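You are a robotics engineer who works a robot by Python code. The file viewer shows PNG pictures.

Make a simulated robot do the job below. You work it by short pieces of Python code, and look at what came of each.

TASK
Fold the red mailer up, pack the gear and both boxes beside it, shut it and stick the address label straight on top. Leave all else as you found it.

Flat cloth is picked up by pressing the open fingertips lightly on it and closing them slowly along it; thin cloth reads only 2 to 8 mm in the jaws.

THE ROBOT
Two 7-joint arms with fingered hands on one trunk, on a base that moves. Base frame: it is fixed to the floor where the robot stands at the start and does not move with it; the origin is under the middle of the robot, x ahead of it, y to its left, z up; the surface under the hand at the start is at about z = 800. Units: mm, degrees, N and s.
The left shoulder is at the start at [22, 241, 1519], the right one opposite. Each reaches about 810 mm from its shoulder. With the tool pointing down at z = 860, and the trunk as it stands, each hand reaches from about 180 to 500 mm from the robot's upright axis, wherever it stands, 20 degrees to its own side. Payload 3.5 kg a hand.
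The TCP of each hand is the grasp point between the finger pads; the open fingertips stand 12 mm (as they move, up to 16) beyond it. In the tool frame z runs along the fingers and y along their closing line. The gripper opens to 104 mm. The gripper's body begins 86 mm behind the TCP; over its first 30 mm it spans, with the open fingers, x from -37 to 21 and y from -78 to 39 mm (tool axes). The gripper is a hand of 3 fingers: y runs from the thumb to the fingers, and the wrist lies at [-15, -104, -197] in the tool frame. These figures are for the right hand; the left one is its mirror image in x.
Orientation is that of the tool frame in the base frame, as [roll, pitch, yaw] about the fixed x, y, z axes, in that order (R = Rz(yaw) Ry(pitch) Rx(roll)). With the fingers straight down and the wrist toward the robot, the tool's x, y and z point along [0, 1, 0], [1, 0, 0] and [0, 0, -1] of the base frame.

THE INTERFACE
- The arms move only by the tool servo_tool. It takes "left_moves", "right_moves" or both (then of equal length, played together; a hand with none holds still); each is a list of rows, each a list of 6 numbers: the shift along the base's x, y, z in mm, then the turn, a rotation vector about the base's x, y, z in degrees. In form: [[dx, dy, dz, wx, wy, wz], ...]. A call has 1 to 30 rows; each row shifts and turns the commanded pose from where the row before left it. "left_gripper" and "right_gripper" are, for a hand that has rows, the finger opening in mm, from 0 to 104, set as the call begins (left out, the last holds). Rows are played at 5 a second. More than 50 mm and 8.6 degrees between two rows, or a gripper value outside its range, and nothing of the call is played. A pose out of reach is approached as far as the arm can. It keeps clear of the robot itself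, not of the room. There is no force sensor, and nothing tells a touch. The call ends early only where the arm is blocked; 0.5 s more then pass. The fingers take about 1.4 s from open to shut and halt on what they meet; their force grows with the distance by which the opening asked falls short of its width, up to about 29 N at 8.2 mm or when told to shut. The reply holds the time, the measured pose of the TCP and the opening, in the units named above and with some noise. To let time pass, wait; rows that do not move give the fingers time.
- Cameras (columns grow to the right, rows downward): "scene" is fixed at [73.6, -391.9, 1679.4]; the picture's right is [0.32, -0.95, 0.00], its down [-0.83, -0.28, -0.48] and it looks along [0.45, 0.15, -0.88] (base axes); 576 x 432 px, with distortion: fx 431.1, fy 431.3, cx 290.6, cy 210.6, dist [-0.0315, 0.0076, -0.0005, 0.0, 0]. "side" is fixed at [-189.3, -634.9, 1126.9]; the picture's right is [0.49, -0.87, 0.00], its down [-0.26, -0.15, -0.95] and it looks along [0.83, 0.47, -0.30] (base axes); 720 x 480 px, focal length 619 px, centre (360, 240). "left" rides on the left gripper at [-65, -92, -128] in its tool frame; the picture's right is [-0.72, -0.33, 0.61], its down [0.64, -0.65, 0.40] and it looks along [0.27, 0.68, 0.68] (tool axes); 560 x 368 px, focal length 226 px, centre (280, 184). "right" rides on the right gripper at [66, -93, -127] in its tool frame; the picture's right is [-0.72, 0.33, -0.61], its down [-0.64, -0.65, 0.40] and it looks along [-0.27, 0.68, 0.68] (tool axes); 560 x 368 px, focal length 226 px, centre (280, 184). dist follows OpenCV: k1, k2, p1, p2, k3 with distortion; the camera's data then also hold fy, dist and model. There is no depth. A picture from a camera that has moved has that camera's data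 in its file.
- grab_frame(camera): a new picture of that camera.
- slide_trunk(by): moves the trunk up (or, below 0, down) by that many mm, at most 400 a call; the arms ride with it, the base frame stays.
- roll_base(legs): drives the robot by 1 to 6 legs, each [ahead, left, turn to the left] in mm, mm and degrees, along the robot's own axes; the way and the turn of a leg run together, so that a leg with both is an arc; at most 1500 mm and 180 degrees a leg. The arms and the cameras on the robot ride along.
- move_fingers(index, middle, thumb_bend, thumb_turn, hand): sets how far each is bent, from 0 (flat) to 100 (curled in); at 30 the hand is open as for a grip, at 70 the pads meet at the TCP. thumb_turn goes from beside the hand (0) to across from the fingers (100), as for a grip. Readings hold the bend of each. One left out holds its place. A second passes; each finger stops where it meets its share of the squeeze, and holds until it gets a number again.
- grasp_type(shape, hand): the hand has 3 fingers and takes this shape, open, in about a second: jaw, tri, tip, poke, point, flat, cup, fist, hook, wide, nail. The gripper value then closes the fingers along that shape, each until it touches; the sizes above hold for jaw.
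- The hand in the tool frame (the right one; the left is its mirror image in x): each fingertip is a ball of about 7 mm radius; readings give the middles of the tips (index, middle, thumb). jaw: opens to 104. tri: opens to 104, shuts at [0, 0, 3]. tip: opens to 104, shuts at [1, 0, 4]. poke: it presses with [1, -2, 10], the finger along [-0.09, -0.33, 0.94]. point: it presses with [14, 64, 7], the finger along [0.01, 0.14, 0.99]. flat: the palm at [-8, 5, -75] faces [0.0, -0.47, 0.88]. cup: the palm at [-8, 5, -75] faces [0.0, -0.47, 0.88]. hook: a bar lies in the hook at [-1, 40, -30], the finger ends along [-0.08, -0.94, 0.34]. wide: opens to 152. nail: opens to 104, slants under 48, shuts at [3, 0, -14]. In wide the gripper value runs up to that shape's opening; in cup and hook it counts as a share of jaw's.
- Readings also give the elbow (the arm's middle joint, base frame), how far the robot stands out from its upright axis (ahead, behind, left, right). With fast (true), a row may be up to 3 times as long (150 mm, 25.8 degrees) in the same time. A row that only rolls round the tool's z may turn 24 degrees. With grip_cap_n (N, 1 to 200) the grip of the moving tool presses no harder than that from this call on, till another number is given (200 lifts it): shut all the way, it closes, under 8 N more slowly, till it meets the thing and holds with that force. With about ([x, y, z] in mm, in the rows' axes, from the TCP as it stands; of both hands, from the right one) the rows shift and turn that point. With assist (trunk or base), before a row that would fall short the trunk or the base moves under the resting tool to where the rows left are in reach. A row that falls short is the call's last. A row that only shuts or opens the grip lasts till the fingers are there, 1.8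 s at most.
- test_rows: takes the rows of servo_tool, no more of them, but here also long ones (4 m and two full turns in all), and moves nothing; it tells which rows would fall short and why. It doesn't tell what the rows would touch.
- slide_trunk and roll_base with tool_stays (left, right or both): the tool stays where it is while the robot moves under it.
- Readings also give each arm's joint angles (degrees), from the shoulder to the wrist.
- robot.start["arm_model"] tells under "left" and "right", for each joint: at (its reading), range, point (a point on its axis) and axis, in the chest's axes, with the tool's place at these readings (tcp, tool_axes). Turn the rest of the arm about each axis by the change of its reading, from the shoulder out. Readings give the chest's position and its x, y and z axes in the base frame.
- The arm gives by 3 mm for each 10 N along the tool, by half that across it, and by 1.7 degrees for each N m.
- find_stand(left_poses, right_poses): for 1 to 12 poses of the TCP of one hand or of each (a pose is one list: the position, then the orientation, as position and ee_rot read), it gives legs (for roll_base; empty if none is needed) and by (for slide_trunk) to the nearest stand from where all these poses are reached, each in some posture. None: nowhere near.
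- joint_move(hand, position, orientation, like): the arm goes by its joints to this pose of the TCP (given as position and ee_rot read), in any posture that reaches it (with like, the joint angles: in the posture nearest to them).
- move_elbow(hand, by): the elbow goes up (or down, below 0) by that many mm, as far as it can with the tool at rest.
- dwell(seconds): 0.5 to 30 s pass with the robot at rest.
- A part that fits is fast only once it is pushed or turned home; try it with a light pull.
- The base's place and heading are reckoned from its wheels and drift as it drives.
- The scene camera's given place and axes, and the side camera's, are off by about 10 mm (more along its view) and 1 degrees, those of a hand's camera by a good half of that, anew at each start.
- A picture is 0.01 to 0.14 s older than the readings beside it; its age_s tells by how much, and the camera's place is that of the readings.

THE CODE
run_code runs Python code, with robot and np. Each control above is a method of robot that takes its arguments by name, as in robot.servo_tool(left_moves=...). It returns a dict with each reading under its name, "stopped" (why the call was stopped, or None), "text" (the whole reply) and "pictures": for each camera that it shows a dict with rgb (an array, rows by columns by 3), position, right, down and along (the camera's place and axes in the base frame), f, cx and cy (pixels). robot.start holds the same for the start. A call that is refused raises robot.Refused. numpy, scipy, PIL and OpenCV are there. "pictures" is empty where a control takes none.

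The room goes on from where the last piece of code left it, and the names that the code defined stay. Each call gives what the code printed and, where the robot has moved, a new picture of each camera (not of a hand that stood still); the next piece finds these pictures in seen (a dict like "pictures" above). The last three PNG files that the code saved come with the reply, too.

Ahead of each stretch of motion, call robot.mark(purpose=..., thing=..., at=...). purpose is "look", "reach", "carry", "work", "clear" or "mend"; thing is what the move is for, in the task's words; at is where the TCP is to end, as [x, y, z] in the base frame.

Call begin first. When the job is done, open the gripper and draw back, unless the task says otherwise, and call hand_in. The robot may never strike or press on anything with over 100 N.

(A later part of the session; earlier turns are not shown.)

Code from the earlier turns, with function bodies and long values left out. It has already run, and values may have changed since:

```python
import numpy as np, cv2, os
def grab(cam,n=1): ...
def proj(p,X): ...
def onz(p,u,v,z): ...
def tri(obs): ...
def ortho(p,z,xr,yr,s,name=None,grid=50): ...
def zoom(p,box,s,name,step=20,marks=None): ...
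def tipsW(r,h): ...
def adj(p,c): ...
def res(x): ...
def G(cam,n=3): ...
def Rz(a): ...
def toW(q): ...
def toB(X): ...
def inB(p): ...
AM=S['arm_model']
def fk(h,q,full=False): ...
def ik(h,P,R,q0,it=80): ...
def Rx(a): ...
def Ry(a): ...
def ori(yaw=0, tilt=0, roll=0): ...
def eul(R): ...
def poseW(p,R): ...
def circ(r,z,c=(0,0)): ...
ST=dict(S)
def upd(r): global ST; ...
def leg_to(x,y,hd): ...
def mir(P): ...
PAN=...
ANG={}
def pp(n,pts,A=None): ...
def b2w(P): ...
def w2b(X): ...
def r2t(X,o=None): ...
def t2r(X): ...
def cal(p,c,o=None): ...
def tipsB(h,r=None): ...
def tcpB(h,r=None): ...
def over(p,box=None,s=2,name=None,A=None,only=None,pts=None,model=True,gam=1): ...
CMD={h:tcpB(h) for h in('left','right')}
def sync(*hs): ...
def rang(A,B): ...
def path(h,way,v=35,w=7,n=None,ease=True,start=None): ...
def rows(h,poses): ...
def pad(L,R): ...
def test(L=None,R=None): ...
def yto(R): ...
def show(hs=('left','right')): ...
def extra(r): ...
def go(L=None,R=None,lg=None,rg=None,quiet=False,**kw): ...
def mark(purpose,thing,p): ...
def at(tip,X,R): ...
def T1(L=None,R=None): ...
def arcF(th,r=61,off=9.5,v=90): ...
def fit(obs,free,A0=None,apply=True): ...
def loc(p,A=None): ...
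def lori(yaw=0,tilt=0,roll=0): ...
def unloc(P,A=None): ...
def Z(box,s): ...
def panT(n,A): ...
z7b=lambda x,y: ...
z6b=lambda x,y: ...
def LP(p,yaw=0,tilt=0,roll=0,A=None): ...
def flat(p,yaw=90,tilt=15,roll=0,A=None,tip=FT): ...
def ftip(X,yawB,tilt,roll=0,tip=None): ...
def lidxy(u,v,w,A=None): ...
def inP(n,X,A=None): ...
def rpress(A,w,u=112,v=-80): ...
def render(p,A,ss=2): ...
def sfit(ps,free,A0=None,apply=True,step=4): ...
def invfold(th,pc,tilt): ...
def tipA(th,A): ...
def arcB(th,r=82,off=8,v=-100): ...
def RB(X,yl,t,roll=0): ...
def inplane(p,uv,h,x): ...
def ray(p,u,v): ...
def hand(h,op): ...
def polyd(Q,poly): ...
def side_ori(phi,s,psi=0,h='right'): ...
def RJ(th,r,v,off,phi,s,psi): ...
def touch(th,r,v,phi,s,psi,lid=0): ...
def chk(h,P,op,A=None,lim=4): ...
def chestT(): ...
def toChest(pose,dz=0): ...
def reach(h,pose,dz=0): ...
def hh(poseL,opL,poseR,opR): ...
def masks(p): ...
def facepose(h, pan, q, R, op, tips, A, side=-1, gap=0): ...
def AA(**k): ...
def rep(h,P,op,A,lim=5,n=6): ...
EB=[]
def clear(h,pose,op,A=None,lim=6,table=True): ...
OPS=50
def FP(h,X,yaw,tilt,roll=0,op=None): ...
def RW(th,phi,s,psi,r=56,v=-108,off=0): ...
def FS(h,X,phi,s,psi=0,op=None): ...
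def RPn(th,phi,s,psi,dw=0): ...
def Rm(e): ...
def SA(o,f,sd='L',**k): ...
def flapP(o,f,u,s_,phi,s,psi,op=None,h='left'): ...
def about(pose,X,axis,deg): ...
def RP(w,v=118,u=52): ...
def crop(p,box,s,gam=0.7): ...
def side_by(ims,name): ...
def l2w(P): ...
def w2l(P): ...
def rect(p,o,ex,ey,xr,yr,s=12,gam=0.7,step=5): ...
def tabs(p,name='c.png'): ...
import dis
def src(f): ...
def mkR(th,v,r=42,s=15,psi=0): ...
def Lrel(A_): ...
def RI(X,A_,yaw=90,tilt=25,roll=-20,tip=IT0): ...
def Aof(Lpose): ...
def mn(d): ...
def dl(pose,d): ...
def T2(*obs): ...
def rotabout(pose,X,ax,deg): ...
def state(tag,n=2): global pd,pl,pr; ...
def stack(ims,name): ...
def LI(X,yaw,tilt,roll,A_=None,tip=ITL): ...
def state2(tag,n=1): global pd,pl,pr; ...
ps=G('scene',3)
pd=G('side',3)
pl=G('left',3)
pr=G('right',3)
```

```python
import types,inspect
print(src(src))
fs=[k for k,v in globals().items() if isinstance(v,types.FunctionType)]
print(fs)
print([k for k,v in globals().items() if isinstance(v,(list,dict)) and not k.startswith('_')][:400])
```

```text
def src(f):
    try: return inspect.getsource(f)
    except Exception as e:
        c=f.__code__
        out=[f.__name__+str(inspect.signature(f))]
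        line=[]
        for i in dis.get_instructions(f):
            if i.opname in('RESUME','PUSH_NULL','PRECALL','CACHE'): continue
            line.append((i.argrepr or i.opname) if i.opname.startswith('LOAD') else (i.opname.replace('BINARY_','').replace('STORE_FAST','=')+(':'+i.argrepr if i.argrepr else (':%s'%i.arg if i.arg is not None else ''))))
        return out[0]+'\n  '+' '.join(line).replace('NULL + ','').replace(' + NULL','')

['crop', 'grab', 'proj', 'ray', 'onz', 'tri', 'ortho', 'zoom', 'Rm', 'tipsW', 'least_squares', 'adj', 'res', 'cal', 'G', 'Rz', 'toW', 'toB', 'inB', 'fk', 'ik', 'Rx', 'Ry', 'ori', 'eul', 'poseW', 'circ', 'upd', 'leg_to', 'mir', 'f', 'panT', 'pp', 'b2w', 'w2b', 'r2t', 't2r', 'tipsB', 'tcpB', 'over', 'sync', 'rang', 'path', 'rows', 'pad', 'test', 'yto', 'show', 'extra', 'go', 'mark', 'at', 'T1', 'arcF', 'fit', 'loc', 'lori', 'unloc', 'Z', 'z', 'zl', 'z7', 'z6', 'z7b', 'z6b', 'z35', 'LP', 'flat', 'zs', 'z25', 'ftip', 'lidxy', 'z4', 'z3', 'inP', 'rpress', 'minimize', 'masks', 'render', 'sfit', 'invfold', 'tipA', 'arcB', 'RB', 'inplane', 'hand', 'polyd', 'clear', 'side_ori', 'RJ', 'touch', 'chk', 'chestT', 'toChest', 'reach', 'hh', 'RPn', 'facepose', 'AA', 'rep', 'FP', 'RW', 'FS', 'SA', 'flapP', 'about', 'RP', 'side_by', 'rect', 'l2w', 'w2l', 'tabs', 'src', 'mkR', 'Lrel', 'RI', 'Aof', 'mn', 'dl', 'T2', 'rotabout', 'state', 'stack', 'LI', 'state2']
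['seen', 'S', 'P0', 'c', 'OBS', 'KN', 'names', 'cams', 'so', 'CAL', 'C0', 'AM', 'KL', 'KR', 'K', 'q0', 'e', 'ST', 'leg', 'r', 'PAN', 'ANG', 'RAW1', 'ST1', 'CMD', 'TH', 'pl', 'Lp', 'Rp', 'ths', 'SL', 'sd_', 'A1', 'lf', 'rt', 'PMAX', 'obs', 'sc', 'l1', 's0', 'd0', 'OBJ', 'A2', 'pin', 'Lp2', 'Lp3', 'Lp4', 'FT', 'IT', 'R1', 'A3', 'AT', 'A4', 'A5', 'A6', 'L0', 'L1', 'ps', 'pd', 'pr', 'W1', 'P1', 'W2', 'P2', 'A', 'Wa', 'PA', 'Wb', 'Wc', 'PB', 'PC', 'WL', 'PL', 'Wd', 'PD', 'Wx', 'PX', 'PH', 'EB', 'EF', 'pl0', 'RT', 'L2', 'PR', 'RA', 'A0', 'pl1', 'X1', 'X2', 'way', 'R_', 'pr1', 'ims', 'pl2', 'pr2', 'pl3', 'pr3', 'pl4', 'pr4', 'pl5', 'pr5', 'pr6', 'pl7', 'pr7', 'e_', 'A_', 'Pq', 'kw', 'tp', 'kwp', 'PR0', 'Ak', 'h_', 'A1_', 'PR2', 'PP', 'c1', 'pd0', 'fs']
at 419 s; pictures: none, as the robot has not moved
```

```python
for f in [facepose,flapP,FS,SA,mkR,state,state2,tabs,rep,chk,hh,touch]:
    try: print(f.__name__, f.__code__.co_filename, f.__code__.co_firstlineno)
    except Exception as e: print(e)
print({k:PAN[k] for k in ['eBR','eFR','oR','sR','iR','dR','lid','tuck','B','F']})
print(EB if 'EB' in globals() else None)
```

```text
facepose code75 1
flapP code87 2
FS code83 1
SA code87 1
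mkR code125 1
state code153 1
state2 code169 6
tabs code117 3
rep code75 9
chk code60 1
hh code64 1
touch code59 2
{'eBR': ('B', (0, -123), (-1, 0, 0), [(83, -123), (83, -195), (87, -198.5), (136.5, -198.5), (149.5, -173), (152.5, -123)]), 'eFR': ('F', (0, -123), (-1, 0, 0), [(-83, -123), (-83, -195), (-87, -198.5), (-136.5, -198.5), (-149.5, -173), (-152.5, -123)]), 'oR': ('base', (0, -126.5), (-1, 0, 0), [(-81, -126.5), (-81, -203), (81, -203), (81, -126.5)]), 'sR': ('oR', (0, -203), (-1, 0, 0), [(-77, -203), (-77, -209), (77, -209), (77, -203)]), 'iR': ('sR', (0, -209), (-1, 0, 0), [(-77, -209), (-73.5, -281.5), (-56, -281.5), (-56, -285), (-28, -285), (-28, -281.5), (28, -281.5), (28, -285), (56, -285), (56, -281.5), (73.5, -281.5), (77, -209)]), 'dR': ('lid', (0, -115.5), (-1, 0, 0), [(156.5, -115.5), (158.5, -127), (166, -141), (177, -153), (197, -168), (221, -181), (280, -181), (302, -115.5)]), 'lid': ('B', (155, 0), (0, -1, 0), [(155, -115.5), (309.5, -115.5), (309.5, 115.5), (155, 115.5)]), 'tuck': ('lid', (309.5, 0), (0, -1, 0), [(309.5, -111), (361, -111), (374, -106), (379, -93), (379, 93), (374, 106), (361, 111), (309.5, 111)]), 'B': ('base', (80, 0), (0, -1, 0), [(80, -123.5), (155, -123.5), (155, 123.5), (80, 123.5)]), 'F': ('base', (-80, 0), (0, 1, 0), [(-80, -123.5), (-155, -123.5), (-155, -10), (-145, 0), (-155, 10), (-155, 123.5), (-80, 123.5)])}
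[(array([ -2.54, 280.05,  36.49]), array([[-0.44,  0.9 ,  0.01],
       [ 0.24,  0.13, -0.96],
       [-0.86, -0.42, -0.28]])), (array([ -3.59, 235.94,  36.6 ]), array([[-0.44,  0.9 ,  0.01],
       [ 0.23,  0.12, -0.97],
       [-0.87, -0.42, -0.26]])), (array([-35.16, 228.02,  51.05]), array([[-0.44,  0.9 ,  0.01],
       [ 0.21,  0.11, -0.97],
       [-0.87, -0.43, -0.24]])), (array([-57.41, 207.33,  59.05]), array([[-0.42,  0.91,  0.04],
       [ 0.22,  0.14, -0.97],
       [-0.88, -0.39, -0.26]])), (array([-67.43, 176.73,  62.79]), array([[-0.43,  0.9 ,  0.11],
       [ 0.2 ,  0.21, -0.96],
       [-0.88, -0.39, -0.28]])), (array([-62.13, 149.54,  62.33]), array([[-0.45,  0.87,  0.19],
       [ 0.17,  0.29, -0.94],
       [-0.88, -0.39, -0.28]])), (array([-47.59, 125.72,  57.04]), array([[-0.48,  0.83,  0.29],
       [ 0.11,  0.38, -0.92],
       [-0.87, -0.41, -0.28]])), (array([-27.73, 110.83,  49.96]), array([[-0.53,  0.76,  0.38],
       [ 0.04,  0.47, -0.88],
       [-0.85, -0.45, -0.28]]))]
at 419 s; pictures: none, as the robot has not moved
```

```python
import linecache
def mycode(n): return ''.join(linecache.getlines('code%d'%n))
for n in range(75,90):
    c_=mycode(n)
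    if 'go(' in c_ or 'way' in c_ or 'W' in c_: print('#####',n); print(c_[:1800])
```

```text
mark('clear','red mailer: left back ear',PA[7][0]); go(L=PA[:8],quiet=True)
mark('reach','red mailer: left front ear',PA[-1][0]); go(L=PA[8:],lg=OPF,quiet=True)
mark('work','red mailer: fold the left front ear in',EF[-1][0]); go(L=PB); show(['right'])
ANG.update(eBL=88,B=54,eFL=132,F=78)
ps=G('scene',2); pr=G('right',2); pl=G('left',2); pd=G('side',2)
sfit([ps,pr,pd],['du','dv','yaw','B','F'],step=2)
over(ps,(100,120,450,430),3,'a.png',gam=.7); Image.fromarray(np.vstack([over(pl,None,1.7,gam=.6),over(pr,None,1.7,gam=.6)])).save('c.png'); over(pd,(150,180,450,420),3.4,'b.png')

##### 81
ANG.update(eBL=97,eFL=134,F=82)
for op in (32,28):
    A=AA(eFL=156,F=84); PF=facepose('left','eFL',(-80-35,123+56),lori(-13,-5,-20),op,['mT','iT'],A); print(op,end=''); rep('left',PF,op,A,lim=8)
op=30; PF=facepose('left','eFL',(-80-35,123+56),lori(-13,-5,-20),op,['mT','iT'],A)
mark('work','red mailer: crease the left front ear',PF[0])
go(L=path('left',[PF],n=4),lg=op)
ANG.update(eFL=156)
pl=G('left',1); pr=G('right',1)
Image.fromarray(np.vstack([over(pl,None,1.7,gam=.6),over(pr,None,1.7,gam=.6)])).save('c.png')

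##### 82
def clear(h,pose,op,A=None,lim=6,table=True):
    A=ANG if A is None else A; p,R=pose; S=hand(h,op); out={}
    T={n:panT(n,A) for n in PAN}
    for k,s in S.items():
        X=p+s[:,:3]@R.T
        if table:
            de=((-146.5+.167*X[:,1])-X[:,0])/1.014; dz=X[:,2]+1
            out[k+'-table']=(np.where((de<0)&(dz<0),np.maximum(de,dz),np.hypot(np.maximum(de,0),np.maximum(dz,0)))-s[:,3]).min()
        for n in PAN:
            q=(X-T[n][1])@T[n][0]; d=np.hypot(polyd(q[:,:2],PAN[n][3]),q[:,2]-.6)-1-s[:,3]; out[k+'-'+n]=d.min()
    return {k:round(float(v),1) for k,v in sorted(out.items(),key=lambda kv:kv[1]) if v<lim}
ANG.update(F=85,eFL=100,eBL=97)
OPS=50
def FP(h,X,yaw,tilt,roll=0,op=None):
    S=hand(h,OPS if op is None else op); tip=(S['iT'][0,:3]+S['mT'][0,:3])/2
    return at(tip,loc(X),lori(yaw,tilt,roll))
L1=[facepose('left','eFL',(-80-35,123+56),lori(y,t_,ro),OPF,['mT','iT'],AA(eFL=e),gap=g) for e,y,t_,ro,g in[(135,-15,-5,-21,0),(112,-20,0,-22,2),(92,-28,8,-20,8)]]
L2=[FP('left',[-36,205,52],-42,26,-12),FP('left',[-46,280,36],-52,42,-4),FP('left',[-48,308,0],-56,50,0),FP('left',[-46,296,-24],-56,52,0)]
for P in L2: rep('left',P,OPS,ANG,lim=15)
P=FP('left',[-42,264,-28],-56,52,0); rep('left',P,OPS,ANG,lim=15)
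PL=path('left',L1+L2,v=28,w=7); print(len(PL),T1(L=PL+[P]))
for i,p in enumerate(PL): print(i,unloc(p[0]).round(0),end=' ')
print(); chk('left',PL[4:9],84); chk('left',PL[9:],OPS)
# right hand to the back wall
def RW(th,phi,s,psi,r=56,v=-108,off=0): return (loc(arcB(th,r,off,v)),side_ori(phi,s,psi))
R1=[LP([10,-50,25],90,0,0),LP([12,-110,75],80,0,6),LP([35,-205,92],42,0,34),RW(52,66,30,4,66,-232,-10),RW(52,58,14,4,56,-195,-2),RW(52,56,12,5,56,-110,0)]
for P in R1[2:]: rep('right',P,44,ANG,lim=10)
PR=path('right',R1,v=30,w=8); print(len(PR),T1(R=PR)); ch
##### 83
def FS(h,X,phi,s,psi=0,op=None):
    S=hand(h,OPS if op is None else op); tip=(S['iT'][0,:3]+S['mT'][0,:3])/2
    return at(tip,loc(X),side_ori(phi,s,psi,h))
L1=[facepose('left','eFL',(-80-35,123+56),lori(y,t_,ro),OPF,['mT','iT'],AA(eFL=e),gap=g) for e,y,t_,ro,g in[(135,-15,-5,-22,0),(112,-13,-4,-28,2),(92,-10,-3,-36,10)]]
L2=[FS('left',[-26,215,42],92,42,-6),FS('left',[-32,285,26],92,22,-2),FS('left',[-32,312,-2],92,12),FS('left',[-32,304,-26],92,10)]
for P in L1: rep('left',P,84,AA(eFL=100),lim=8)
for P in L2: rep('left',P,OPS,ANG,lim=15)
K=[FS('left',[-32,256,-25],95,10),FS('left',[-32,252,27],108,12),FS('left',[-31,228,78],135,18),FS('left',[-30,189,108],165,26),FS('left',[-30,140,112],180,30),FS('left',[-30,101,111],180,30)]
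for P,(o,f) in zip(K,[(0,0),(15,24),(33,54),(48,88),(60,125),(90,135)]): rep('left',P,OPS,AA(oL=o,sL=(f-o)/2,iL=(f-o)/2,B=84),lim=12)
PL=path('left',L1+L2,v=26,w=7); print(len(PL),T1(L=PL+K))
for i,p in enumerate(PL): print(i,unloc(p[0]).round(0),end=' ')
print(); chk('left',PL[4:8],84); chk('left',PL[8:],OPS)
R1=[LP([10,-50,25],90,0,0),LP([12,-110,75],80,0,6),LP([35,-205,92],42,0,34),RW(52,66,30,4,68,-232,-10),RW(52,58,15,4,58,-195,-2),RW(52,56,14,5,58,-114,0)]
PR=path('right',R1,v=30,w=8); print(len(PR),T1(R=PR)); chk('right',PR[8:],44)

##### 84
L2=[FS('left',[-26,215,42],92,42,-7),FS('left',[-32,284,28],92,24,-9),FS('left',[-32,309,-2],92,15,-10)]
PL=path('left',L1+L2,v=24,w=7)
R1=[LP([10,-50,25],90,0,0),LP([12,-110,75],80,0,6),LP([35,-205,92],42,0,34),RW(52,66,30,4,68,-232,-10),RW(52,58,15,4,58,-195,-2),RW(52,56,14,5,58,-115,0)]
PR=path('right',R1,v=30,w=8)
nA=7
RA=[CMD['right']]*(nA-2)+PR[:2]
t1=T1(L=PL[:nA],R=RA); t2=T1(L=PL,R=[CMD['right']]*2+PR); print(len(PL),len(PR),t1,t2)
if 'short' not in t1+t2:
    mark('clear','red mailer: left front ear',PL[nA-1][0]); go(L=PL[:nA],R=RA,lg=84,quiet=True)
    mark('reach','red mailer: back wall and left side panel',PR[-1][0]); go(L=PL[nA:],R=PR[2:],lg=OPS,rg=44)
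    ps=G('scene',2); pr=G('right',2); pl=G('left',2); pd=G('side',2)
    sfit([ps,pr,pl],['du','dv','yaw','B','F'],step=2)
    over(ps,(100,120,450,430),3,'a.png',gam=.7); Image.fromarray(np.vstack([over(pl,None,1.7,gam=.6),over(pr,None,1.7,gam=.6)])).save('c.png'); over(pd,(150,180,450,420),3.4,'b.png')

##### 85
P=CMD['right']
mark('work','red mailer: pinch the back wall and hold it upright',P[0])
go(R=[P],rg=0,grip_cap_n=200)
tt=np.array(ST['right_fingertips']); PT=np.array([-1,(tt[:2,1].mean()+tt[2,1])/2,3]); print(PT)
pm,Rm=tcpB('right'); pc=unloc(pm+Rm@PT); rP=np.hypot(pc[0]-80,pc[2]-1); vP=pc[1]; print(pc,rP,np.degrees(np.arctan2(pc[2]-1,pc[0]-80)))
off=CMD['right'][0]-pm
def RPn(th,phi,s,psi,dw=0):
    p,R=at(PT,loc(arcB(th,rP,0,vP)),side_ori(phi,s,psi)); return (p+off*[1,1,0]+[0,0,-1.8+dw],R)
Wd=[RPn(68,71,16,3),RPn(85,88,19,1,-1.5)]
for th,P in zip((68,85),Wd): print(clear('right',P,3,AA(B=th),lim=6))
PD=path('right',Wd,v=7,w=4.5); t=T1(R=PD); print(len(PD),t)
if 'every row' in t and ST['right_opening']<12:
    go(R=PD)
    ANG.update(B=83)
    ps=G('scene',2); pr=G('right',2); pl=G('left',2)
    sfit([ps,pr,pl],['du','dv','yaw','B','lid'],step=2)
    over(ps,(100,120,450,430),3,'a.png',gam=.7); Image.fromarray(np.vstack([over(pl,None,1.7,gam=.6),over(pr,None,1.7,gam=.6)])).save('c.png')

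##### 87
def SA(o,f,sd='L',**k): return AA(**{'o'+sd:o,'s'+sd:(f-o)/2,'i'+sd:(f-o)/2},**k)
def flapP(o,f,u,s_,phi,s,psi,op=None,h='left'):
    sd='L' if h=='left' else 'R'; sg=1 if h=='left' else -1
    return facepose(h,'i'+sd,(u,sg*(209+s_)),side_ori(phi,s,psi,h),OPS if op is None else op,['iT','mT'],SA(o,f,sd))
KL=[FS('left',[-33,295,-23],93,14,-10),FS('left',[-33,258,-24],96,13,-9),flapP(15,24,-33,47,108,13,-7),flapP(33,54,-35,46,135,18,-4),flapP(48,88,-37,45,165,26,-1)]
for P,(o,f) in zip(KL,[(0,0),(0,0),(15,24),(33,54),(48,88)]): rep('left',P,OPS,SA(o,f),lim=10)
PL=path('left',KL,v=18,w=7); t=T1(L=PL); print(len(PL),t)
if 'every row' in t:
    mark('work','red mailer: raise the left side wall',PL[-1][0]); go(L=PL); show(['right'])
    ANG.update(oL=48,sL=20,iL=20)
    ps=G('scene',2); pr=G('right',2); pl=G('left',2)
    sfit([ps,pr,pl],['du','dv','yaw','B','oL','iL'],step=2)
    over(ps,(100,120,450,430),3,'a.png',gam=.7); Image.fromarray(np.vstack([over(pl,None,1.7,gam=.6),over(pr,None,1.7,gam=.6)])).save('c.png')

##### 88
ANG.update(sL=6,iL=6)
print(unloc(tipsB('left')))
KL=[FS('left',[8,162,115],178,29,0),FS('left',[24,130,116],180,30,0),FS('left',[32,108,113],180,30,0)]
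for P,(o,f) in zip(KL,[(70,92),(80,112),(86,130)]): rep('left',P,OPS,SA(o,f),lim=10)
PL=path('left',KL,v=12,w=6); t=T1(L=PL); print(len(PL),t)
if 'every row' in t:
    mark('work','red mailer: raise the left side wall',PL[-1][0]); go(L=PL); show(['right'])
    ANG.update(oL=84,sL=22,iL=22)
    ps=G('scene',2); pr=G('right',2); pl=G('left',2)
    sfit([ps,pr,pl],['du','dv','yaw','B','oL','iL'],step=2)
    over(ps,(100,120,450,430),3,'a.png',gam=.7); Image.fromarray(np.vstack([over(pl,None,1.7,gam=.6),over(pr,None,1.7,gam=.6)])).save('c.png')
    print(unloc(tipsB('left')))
at 419 s; pictures: none, as the robot has not moved
```

```python
ANG.update(du=-83.7,dv=-137.3,yaw=-14.9,B=86,lid=-3.5)
print('cams',w2b(ps['position']).round(0),w2b(pd['position']).round(0))
ANOW=dict(ANG)
ANG.update(du=-107,dv=-135,yaw=-26)
def plan_right():
    global EBr,EFr,KR1,KR2,KR3
    OP=36; EBr=[]
    for e,l,r,Bw,phi,s,psi,gap in [(0,100,42,86,88,16,4,8),(0,60,42,86,88,15,4,5),(30,58,42,88,88,15,4,0),(60,58,41,89,89,15,2,0),(90,58,40,89,89,16,-2,0),(115,58,40,88,89,16,-7,0),(140,58,40,87,88,16,-13,0),(160,58,40,86,87,16,-19,0)]:
        A=AA(eBR=e,B=Bw); P=facepose('right','eBR',(80+r,-(123+l)),side_ori(phi,s,psi),OP,['iT','mT'],A,gap=gap); EBr.append(P); print(e,end=''); rep('right',P,OP,A,lim=10)
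    EFr=[]
    for e,l,r,Fw,y,t_,ro,gap in [(-7,98,36,87,10,3,50,14),(-7,58,36,87,10,3,48,13),(30,56,35,88,12,0,44,1),(60,56,35,89,16,-3,39,0),(90,56,35,89,17,-5,32,0),(115,56,35,88,16,-6,26,0),(135,56,35,87,15,-6,22,0)]:
        A=AA(eFR=e,F=Fw,eBR=90); P=facepose('right','eFR',(-80-r,-(123+l)),lori(y,t_,ro),84,['mT','iT'],A,gap=gap); EFr.append(P); print(e,end=''); rep('right',P,84,A,lim=10)
    KR1=[FS('right',[-32,-309,-2],92,15,-10),FS('right',[-33,-295,-23],93,14,-10),FS('right',[-33,-258,-24],96,13,-9),flapP(15,24,-33,47,108,13,-7,h='right'),flapP(33,54,-35,46,135,18,-4,h='right'),flapP(48,88,-37,45,165,26,-1,h='right')]
    KR2=[FS('right',[8,-162,115],178,29,0),FS('right',[24,-130,116],180,30,0),FS('right',[32,-108,113],180,30,0)]
    KR3=[FP('right',[28,-85,109],90,43),FP('right',[26,-73,88],90,23),FP('right',[24,-70.5,68],90,15),FP('right',[22,-68.5,50],90,4)]
    for P,(o,f) in zip(KR1+KR2+KR3,[(0,0),(0,0),(0,0),(15,24),(33,54),(48,88),(70,92),(80,112),(86,130),(92,150),(91,180),(91,200),(91,216)]):
        rep('right',P,OPS,SA(o,f,'R',eBR=92,eFR=92),lim=10); print('        wristB',(P[0]+P[1]@[-15,-104,-197]).round(0))
plan_right()
AFUT=dict(ANG); ANG.update(ANOW)
```

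```text
cams [-259. -113.  892.] [-453. -418.  329.]
0   [  75. -230.   38.] reach 487 {} 
0   [  72. -190.   38.] reach 474 {'iT-eBR': 5.0, 'mT-eBR': 5.9, 'i-eBR': 7.6, 'm-eBR': 8.5} 
30   [  35. -184.   40.] reach 458 {'iT-eBR': 0.0, 'mT-eBR': 2.5, 'i-eBR': 5.3, 'm-eBR': 7.7} 
60   [  10. -165.   38.] reach 445 {'iT-eBR': -0.0, 'mT-eBR': 3.9, 'i-eBR': 6.3} 
90   [  -3. -136.   38.] reach 426 {'iT-eBR': -0.0, 'mT-eBR': 4.7, 'i-eBR': 5.8} 
115   [  -0. -108.   39.] reach 416 {'iT-eBR': -0.0, 'mT-eBR': 4.3, 'i-eBR': 4.5, 'palm-eFR': 7.8, 'wrist-eFR': 8.8, 'm-eBR': 8.9} 
140   [ 13. -83.  39.] reach 408 {'wrist-eFR': -22.9, 'iT-eBR': 0.0, 'palm-eFR': 0.7, 'i-eBR': 2.8, 'mT-eBR': 3.4, 'm-eBR': 6.3} 
160   [ 30. -68.  39.] reach 406 {'wrist-eFR': -32.7, 'iT-eBR': -0.0, 'i-eBR': 1.3, 'mT-eBR': 2.6, 'm-eBR': 3.9, 'palm-eFR': 3.9} 
-7   [-166. -222.   43.] reach 381 {} 
-7   [-160. -182.   43.] reach 356 {'m-eFR': 0.2, 'i-eFR': 5.1} 
30   [-114. -183.   47.] reach 333 {'i-eFR': -2.2, 'iT-eFR': 1.0, 'm-eFR': 1.9, 'mT-eFR': 5.1} 
60   [ -89. -174.   49.] reach 311 {'iT-eFR': -0.0, 'i-eFR': 0.4, 'mT-eFR': 9.7} 
90   [ -73. -152.   50.] reach 285 {'iT-eFR': 0.0, 'i-eFR': 2.1} 
115   [ -69. -126.   51.] reach 264 {'iT-eFR': 0.0, 'i-eFR': 3.1, 'm-eBR': 9.9} 
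135   [ -76. -102.   51.] reach 254 {'iT-eFR': -0.0, 'i-eFR': 3.6} 
   [ -64. -307.    0.] reach 521 {} 
        wristB [-497. -480.   33.]
   [ -65. -293.  -21.] reach 538 {'iT-iR': 9.3} 
        wristB [-493. -468.    7.]
   [ -65. -257.  -24.] reach 535 {'i-iR': -3.0, 'iT-iR': 8.4} 
        wristB [-475. -441.   -5.]
   [ -62. -256.   20.] reach 517 {'i-iR': -0.1, 'iT-iR': 0.0} 
        wristB [-464. -456.   19.]
   [ -54. -239.   55.] reach 507 {'iT-iR': 0.0, 'i-iR': 1.9} 
        wristB [-422. -480.   36.]
   [ -40. -207.   81.] reach 482 {'iT-iR': -0.0, 'mT-iR': 2.4, 'i-iR': 4.1, 'm-iR': 6.4} 
        wristB [-346. -497.   73.]
   [   4. -181.   89.] reach 480 {'iT-iR': 1.1, 'mT-iR': 1.4, 'i-iR': 5.2, 'm-iR': 5.5} 
        wristB [-270. -505.   93.]
   [  21. -149.   90.] reach 474 {'iT-iR': -4.3, 'mT-iR': -4.3, 'i-iR': 1.4, 'm-iR': 1.4} 
        wristB [-237. -485.   99.]
   [  29. -127.   87.] reach 474 {'mT-iR': -6.0, 'iT-iR': -6.0, 'm-iR': 0.5, 'i-iR': 0.5, 'tT-oR': 2.5, 't-oR': 7.7} 
        wristB [-220. -469.   96.]
   [  26. -111.   90.] reach 410 {'iT-iR': -3.4, 'mT-iR': -3.4, 'tT-oR': 0.6, 'i-iR': 3.1, 'm-iR': 3.1, 'tT-eBR': 3.9} 
        wristB [-211. -442.  163.]
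   [  23. -104.   79.] reach 357 {'iT-iR': -2.1, 'mT-iR': -2.1, 'tT-oR': -0.6, 't-oR': 2.5, 'tT-eBR': 3.9, 'i-iR': 4.6} 
        wristB [-194. -401.  220.]
   [  22. -102.   63.] reach 347 {'iT-iR': -3.5, 'mT-iR': -3.5, 'tT-oR': -0.5, 't-oR': 1.9, 'i-iR': 3.0, 'm-iR': 3.0} 
        wristB [-185. -379.  227.]
   [  20. -101.   52.] reach 334 {'iT-iR': -2.7, 'mT-iR': -2.7, 'tT-oR': -0.7, 't-oR': 0.6, 'i-iR': 3.7, 'm-iR': 3.7} 
        wristB [-172. -346.  241.]
at 419 s; pictures: none, as the robot has not moved
```

```python
ANG.update(AFUT)
OP=36; EBr=[]
for e,l,r,Bw,phi,s,psi,gap in [(0,100,42,86,88,20,8,8),(0,60,42,86,88,18,8,5),(30,58,42,88,88,18,8,0),(60,58,42,89,89,19,7,0),(90,58,42,89,89,21,6,0),(115,58,42,88,89,23,5,0),(140,58,42,87,88,25,3,0),(158,58,42,86,87,26,2,0)]:
    A=AA(eBR=e,B=Bw); P=facepose('right','eBR',(80+r,-(123+l)),side_ori(phi,s,psi),OP,['iT','mT'],A,gap=gap); EBr.append(P); print(e,end=''); rep('right',P,OP,A,lim=12)
ANG.update(ANOW)
print(ST['right_joints'] if 'right_joints' in ST else [k for k in ST])
print(AM['right']['range'] if 'range' in AM['right'] else AM['right'].keys())
W0=[LP([-55,40,125],90,20,-5),LP([-30,-120,130],60,12,25)]
print(T1(R=W0+EBr))
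print(T1(R=W0+EBr[:1]+EFr))
print(T1(R=W0+EBr[:1]+KR1+KR2+KR3))
```

```text
0   [  75. -232.   38.] reach 483 {} 
0   [  72. -192.   38.] reach 472 {'iT-eBR': 5.0, 'mT-eBR': 6.3, 'i-eBR': 8.0, 'm-eBR': 9.3} 
30   [  36. -186.   40.] reach 455 {'iT-eBR': 0.0, 'mT-eBR': 3.3, 'i-eBR': 5.5, 'm-eBR': 8.7} 
60   [  10. -168.   40.] reach 438 {'iT-eBR': -0.0, 'mT-eBR': 5.1, 'i-eBR': 6.2, 'm-eBR': 11.3} 
90   [  -2. -140.   40.] reach 418 {'iT-eBR': -0.0, 'i-eBR': 5.2, 'mT-eBR': 6.1, 'm-eBR': 11.3} 
115   [   1. -114.   41.] reach 403 {'iT-eBR': 0.0, 'i-eBR': 3.3, 'mT-eBR': 5.7, 'm-eBR': 8.9} 
140   [ 14. -91.  42.] reach 391 {'iT-eBR': 0.0, 'i-eBR': 0.9, 'mT-eBR': 4.2, 'm-eBR': 5.1} 
158   [ 28. -79.  42.] reach 388 {'i-eBR': -1.9, 'iT-eBR': 0.0, 'm-eBR': 0.4, 'mT-eBR': 2.4, 'm-B': 6.5, 'i-B': 7.0} 
['stopped', 'text', 'clock', 'left_position', 'left_ee_rot', 'left_opening', 'left_shape', 'left_bend', 'left_fingertips', 'left_joint angles', 'left_elbow', 'right_position', 'right_ee_rot', 'right_opening', 'right_shape', 'right_bend', 'right_fingertips', 'right_joint angles', 'right_elbow', 'trunk travel left (down, up)', 'robot x, y, heading', 'stands out', 'chest position', 'chest axes', 'pictures', 'arm_model', 'left hand out of reach, approached as far as the arm can', "left joints allow a turn about the tool's z of", "right joints allow a turn about the tool's z of", 'taken']
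[[-66.0, 170.0], [-23.0, 147.0], [-147.0, 147.0], [2.0, 144.0], [-164.0, 164.0], [-115.0, 115.0], [-172.0, 172.0]]
every row is in reach
every row is in reach
every row is in reach
at 419 s; pictures: scene, side
```

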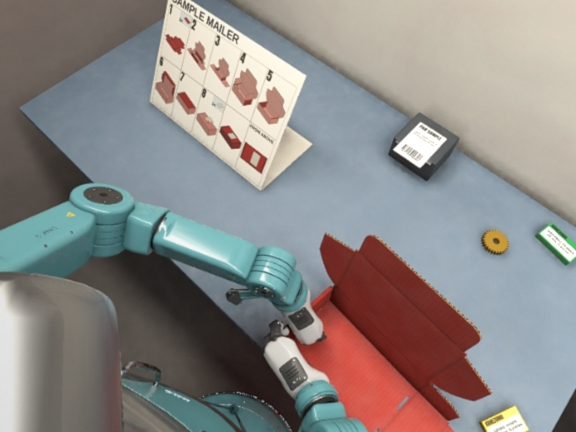

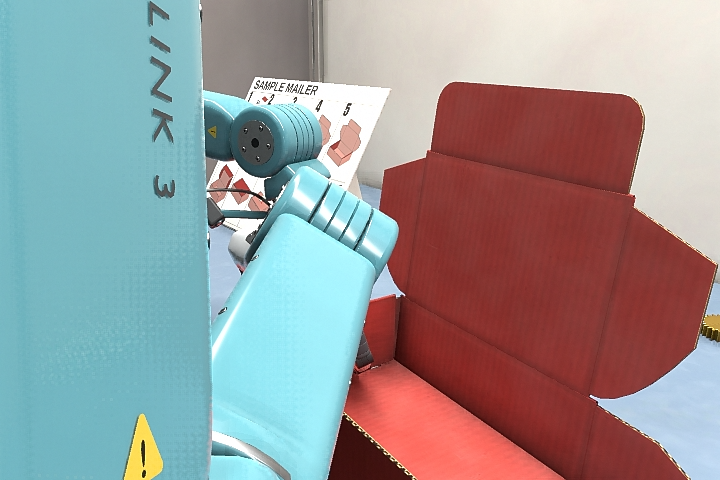

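```python
print(src(chk)); print(src(pad)); print(src(hh))
print('L',unloc(CMD['left'][0]).round(1),'R',unloc(CMD['right'][0]).round(1))
STANDOFF=(loc([58,-262,62],AFUT),Rz(AFUT['yaw']-ANG['yaw'])@side_ori(86,26,12))
WR=[dl(CMD['right'],[4,-25,22]),LP([-48,-30,128],82,16,2),LP([-20,-150,125],56,14,30),(loc([20,-235,98]),side_ori(78,42,14)),STANDOFF]
PR=path('right',WR,v=32,w=8); print(len(PR),T1(R=PR)); chk('right',PR,30,lim=15)
for i,p in enumerate(PR): print(i,unloc(p[0]).round(0),end=' ')
L0=CMD['left']
WL=[dl(L0,[0,-1,30]),(loc([6,112,112]),lori(-94,-6,6))]
PL=path('left',WL,v=18,w=5); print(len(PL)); chk('left',PL,34,lim=6)
PLf=[L0]*4+PL
for a,b in zip(*pad(PLf,PR)): print(hh(a,34,b,36),end=' ')
```

```text
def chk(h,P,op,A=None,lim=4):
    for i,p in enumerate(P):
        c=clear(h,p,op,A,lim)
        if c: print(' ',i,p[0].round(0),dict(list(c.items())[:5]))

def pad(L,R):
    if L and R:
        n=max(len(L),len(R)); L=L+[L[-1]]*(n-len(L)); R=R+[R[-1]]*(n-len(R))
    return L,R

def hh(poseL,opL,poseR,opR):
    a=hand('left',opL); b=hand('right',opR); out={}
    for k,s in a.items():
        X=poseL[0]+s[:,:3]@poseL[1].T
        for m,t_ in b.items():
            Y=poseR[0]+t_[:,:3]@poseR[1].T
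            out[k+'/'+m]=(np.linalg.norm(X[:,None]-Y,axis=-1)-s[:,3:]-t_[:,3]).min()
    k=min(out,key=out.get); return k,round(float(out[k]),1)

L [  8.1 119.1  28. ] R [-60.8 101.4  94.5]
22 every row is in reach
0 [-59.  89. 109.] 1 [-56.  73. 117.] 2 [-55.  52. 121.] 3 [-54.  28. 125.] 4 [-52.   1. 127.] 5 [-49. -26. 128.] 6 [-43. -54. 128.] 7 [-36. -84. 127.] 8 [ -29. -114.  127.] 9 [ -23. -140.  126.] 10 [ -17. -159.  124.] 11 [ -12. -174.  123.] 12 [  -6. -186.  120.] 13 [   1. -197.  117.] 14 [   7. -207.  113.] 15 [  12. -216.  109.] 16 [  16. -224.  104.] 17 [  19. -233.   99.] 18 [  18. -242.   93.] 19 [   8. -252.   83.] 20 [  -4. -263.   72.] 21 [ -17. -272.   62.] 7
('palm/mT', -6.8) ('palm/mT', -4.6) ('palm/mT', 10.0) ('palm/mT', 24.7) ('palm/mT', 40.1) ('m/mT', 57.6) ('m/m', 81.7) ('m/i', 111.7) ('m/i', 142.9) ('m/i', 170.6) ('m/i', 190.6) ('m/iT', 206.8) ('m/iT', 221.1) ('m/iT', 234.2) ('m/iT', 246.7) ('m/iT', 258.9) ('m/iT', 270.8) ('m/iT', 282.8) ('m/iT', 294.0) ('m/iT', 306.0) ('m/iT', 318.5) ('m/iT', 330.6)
at 419 s; pictures: scene, side
```

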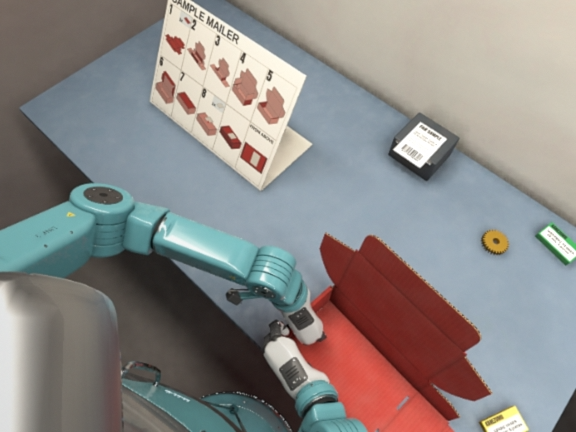

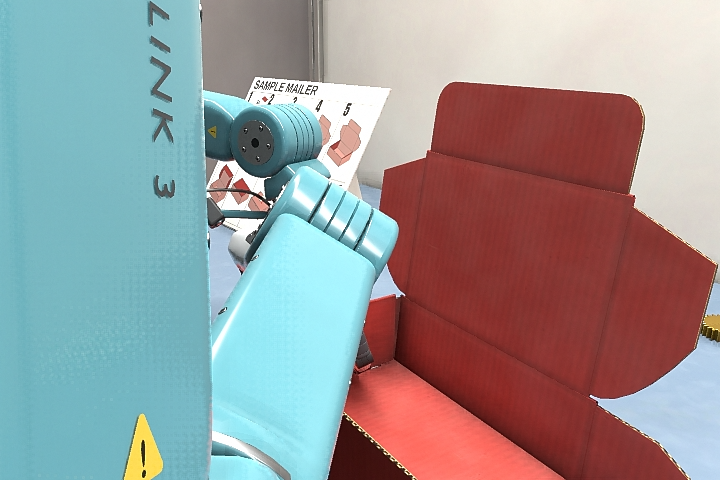

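```python
WR=[dl(CMD['right'],[-14,-22,16]),LP([-62,-20,126],84,16,0),LP([-24,-150,124],56,14,30),(loc([8,-232,98]),side_ori(78,42,12)),STANDOFF]
PR=path('right',WR,v=32,w=8)
PLf=[L0]*4+PL
print([hh(a,34,b,min(36,10+13*(i+1)))[1] for i,(a,b) in enumerate(zip(*pad(PLf,PR)))][:6]); chk('right',PR,36,lim=12)
t=T1(L=PLf,R=PR); print(len(PR),t)
if 'every row' in t:
    mark('reach','red mailer: right back ear',STANDOFF[0])
    go(L=PLf,R=PR,lg=34,rg=36,grip_cap_n=200)
    ps=G('scene',3); pd=G('side',3); pl=G('left',3); pr=G('right',3)
    sfit([ps,pd],['du','dv','yaw'],step=2)
    over(ps,(200,200,520,432),3,'a.png',gam=.8); over(pd,(200,200,720,480),2.2,'b.png',gam=.8,model=False)
    side_by([crop(pl,(0,0,560,368),1,.8),crop(pr,(0,0,560,368),1,.8)],'c.png')
```

```text
[4.8, 9.6, 18.7, 29.5, 44.0, 60.7]
22 every row is in reach
Traceback (most recent call last):
  File "code185", line 7, in <module>
    mark('reach','red mailer: right back ear',STANDOFF[0])
    ~~~~^^^^^^^^^^^^^^^^^^^^^^^^^^^^^^^^^^^^^^^^^^^^^^^^^^
  File "code11", line 55, in mark
    def mark(purpose,thing,p): robot.mark(purpose=purpose,thing=thing,at=[round(float(a),1) for a in t2r(b2w(p))])
                                                                                                         ~~~^^^
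  File "code10", line 29, in b2w
    def b2w(P): return toW(np.array(P,float)+W0)
                           ~~~~~~~~~~~~~~~~~^~~
ValueError: setting an array element with a sequence. The requested array has an inhomogeneous shape after 3 dimensions. The detected shape was (2, 2, 3) + inhomogeneous part.
at 419 s; pictures: scene, side
```

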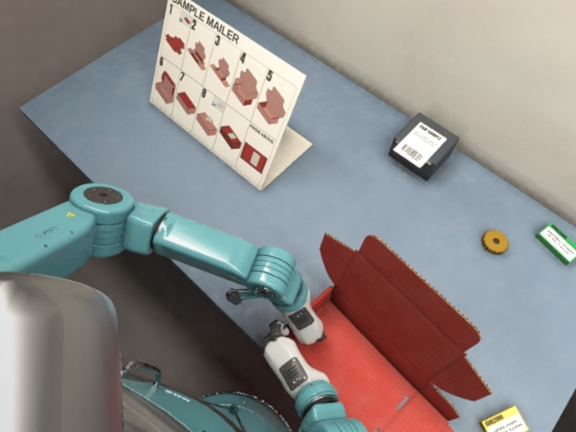

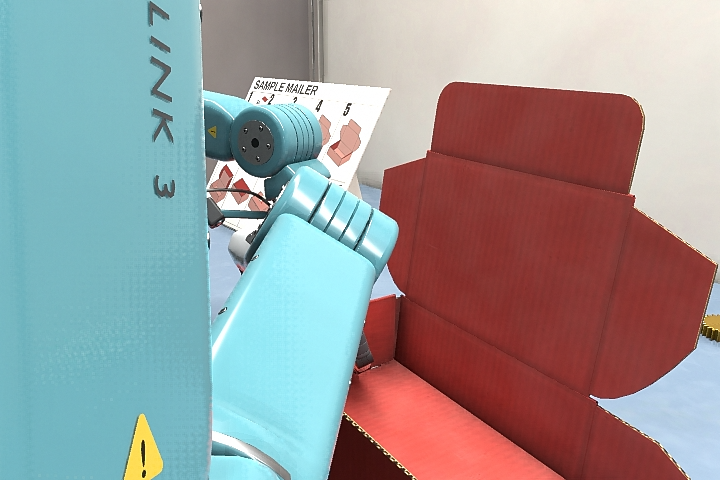

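```python
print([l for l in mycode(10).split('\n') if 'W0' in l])
import builtins
def gnames(code):
    s=set(i.argval for i in dis.get_instructions(code) if i.opname=='LOAD_GLOBAL')
    for c in code.co_consts:
        if isinstance(c,types.CodeType): s|=gnames(c)
    return s
core=[G,over,sfit,go,path,T1,LP,lori,side_ori,at,dl,mkR,RI,LI,FP,FS,facepose,flapP,Lrel,clear,hand,reach,panT,AA,SA,loc,unloc,rect,mark,tri,onz,crop,show,upd,tipsB,tcpB,chk,hh,rep,l2w,w2l,rotabout,mn]
seen_=set(); todo=list(core); dep=set()
while todo:
    f_=todo.pop()
    for n_ in gnames(f_.__code__):
        if n_ in seen_ or hasattr(builtins,n_): continue
        seen_.add(n_); v_=globals().get(n_)
        if isinstance(v_,types.FunctionType) and v_.__code__.co_filename.startswith('code'): todo.append(v_)
        elif not isinstance(v_,types.ModuleType): dep.add(n_)
print(sorted(dep)); print(sorted(seen_-dep))
```

```text
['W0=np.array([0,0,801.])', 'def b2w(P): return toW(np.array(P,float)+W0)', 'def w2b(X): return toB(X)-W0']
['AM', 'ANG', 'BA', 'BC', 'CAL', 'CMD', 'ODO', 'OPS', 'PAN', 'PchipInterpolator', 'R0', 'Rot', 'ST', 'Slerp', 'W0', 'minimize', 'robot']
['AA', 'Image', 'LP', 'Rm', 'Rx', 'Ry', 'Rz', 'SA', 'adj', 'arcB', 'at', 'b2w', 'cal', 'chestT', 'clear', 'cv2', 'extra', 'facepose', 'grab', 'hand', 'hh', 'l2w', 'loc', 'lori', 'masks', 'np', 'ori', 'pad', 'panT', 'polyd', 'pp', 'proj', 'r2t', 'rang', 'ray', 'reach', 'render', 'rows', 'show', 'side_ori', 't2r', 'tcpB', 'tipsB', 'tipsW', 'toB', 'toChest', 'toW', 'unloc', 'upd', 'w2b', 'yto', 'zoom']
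at 419 s; pictures: none, as the robot has not moved
```

```python
W0=np.array([0,0,801.])
PROT={n_:globals()[n_] for n_ in seen_ if n_ in globals() and n_ not in('ANG','CMD','ST','ODO')}
def guard():
    for k,v in PROT.items():
        if globals()[k] is not v: print('restored',k); globals()[k]=v
t=T1(L=PLf,R=PR); print(len(PR),t)
if 'every row' in t:
    mark('reach','red mailer: right back ear',STANDOFF[0])
    go(L=PLf,R=PR,lg=34,rg=36,grip_cap_n=200)
    ps=G('scene',3); pd=G('side',3); pl=G('left',3); pr=G('right',3)
    sfit([ps,pd],['du','dv','yaw'],step=2)
    over(ps,(200,200,520,432),3,'a.png',gam=.8); over(pd,(200,200,720,480),2.2,'b.png',gam=.8,model=False)
    side_by([crop(pl,(0,0,560,368),1,.8),crop(pr,(0,0,560,368),1,.8)],'c.png')
```

```text
22 every row is in reach
left tcp [-46.13 -31.05 113.6 ] ytr [-108.83   -6.16    6.24] err [ 2.98 -0.45  1.6 ] 0.29 open 34.4 q [58.3, 18.9, -75.9, 95.9, -107.8, 66.6, 136.9]
   tips [[-58.7, -51.7, 106.5], [-42.9, -57.5, 109.0], [-37.7, -7.8, 113.6]] tool [[-5.7, 24.2, 3.9], [11.3, 24.3, 3.2], [0.2, -24.6, 2.7]] [57.0, 58.0, 57.0, 100.0]
right tcp [-170.04 -394.35   62.7 ] ytr [-15.75  -3.3   64.4 ] err [-0.32  1.56  0.7 ] 0.54 open 35.4 q [-33.6, 25.2, 33.1, 88.1, 116.1, -62.5, -25.8]
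   tips [[-144.3, -394.9, 65.4], [-147.2, -402.0, 49.4], [-194.0, -384.8, 62.6]] tool [[6.5, 24.7, 4.0], [-11.2, 24.8, 4.1], [-0.3, -25.6, 3.1]] [57.0, 56.0, 57.0, 100.0]
chest [-399.64   -9.71  486.5 ] pitch 4.0 t 424.2
{'du': -84.2, 'dv': -137.4, 'yaw': -15.0} cost 736 -> 586
at 424 s; pictures: scene, right, left, side, a.png, b.png, c.png
```

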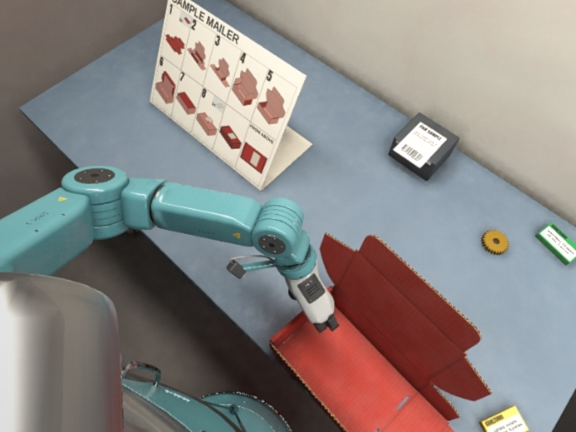

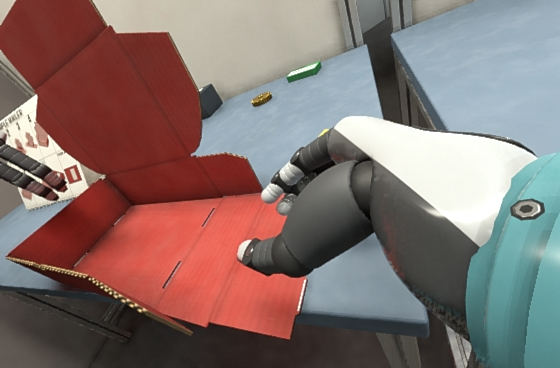

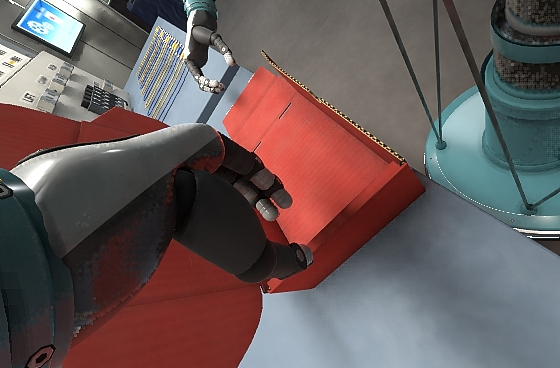

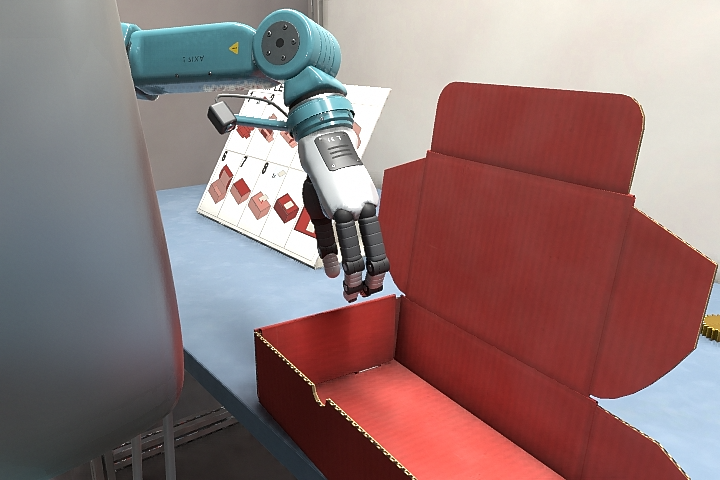

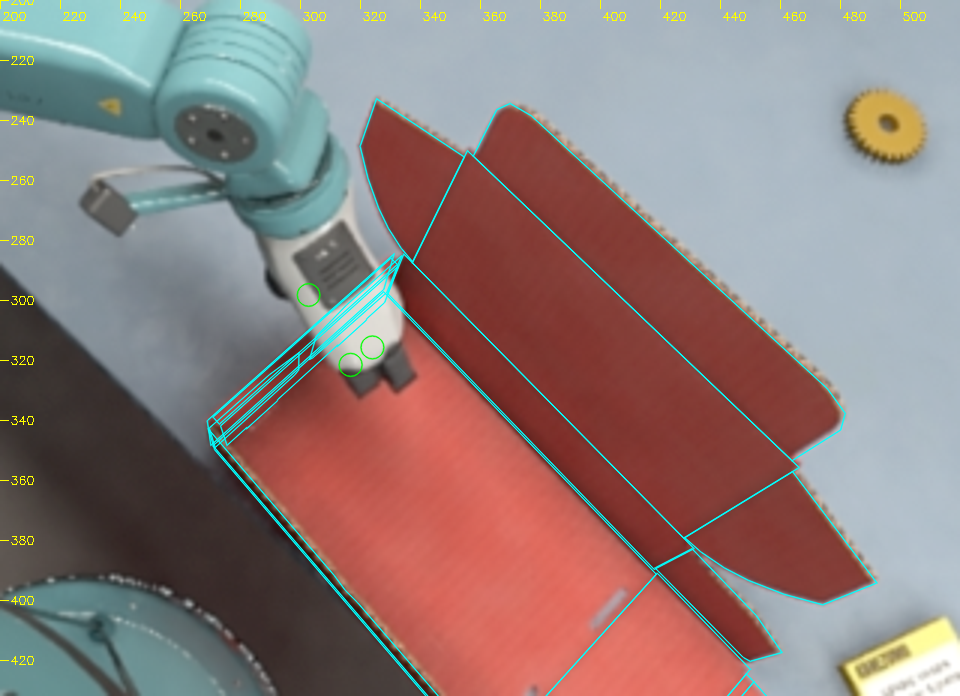

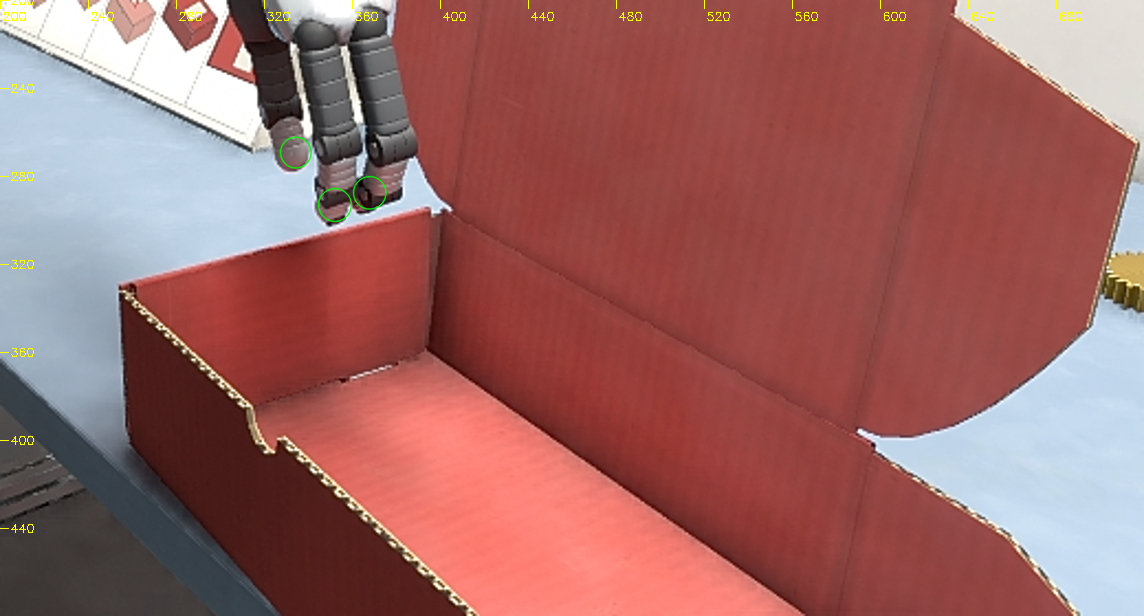

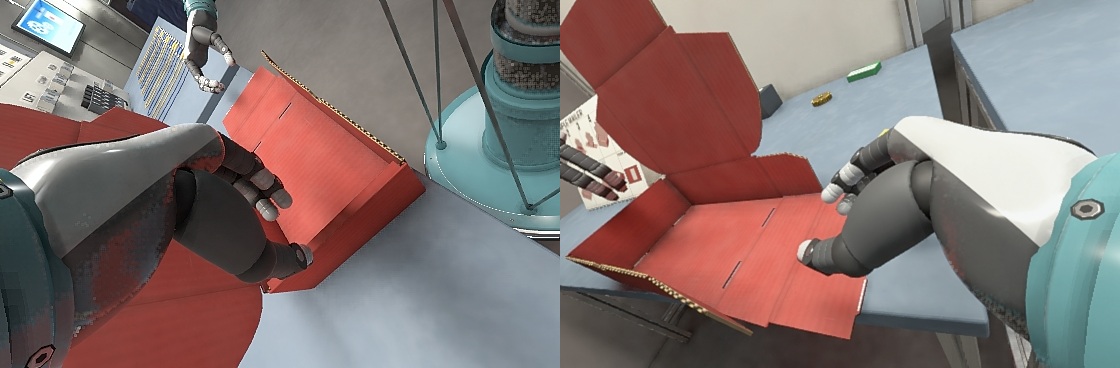

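```python
side_by([crop(pl,(120,0,300,130),4,.8),crop(pr,(330,0,560,368),2,.8)],'a.png')
for uv in [(392,36),(440,125),(470,2),(367,46),(428,322),(440,335),(445,368)]:
    print(uv,[w2b(onz(pr,*uv,801+h_)).round(0) for h_ in(0,30,60,100)])
over(pd,(230,270,460,480),4.5,'b.png',gam=.7)
over(pl,(200,30,450,320),3.4,'c.png',gam=.7)
```

```text
(392, 36) [array([ 430., -652.,    0.]), array([ 308., -619.,   30.]), array([ 187., -587.,   60.]), array([  26., -543.,  100.])]
(440, 125) [array([ -23., -570.,    0.]), array([ -66., -552.,   30.]), array([-110., -533.,   60.]), array([-169., -508.,  100.])]
(470, 2) [array([ 427., -822.,    0.]), array([ 306., -761.,   30.]), array([ 185., -699.,   60.]), array([  25., -617.,  100.])]
(367, 46) [array([ 439., -591.,    0.]), array([ 316., -569.,   30.]), array([ 194., -547.,   60.]), array([  30., -517.,  100.])]
(428, 322) [array([-222., -479.,    0.]), array([-232., -476.,   30.]), array([-241., -473.,   60.]), array([-254., -469.,  100.])]
(440, 335) [array([-229., -483.,    0.]), array([-237., -479.,   30.]), array([-246., -475.,   60.]), array([-257., -471.,  100.])]
(445, 368) [array([-244., -479.,    0.]), array([-250., -476.,   30.]), array([-256., -473.,   60.]), array([-264., -469.,  100.])]
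at 424 s; pictures: a.png, b.png, c.png
```

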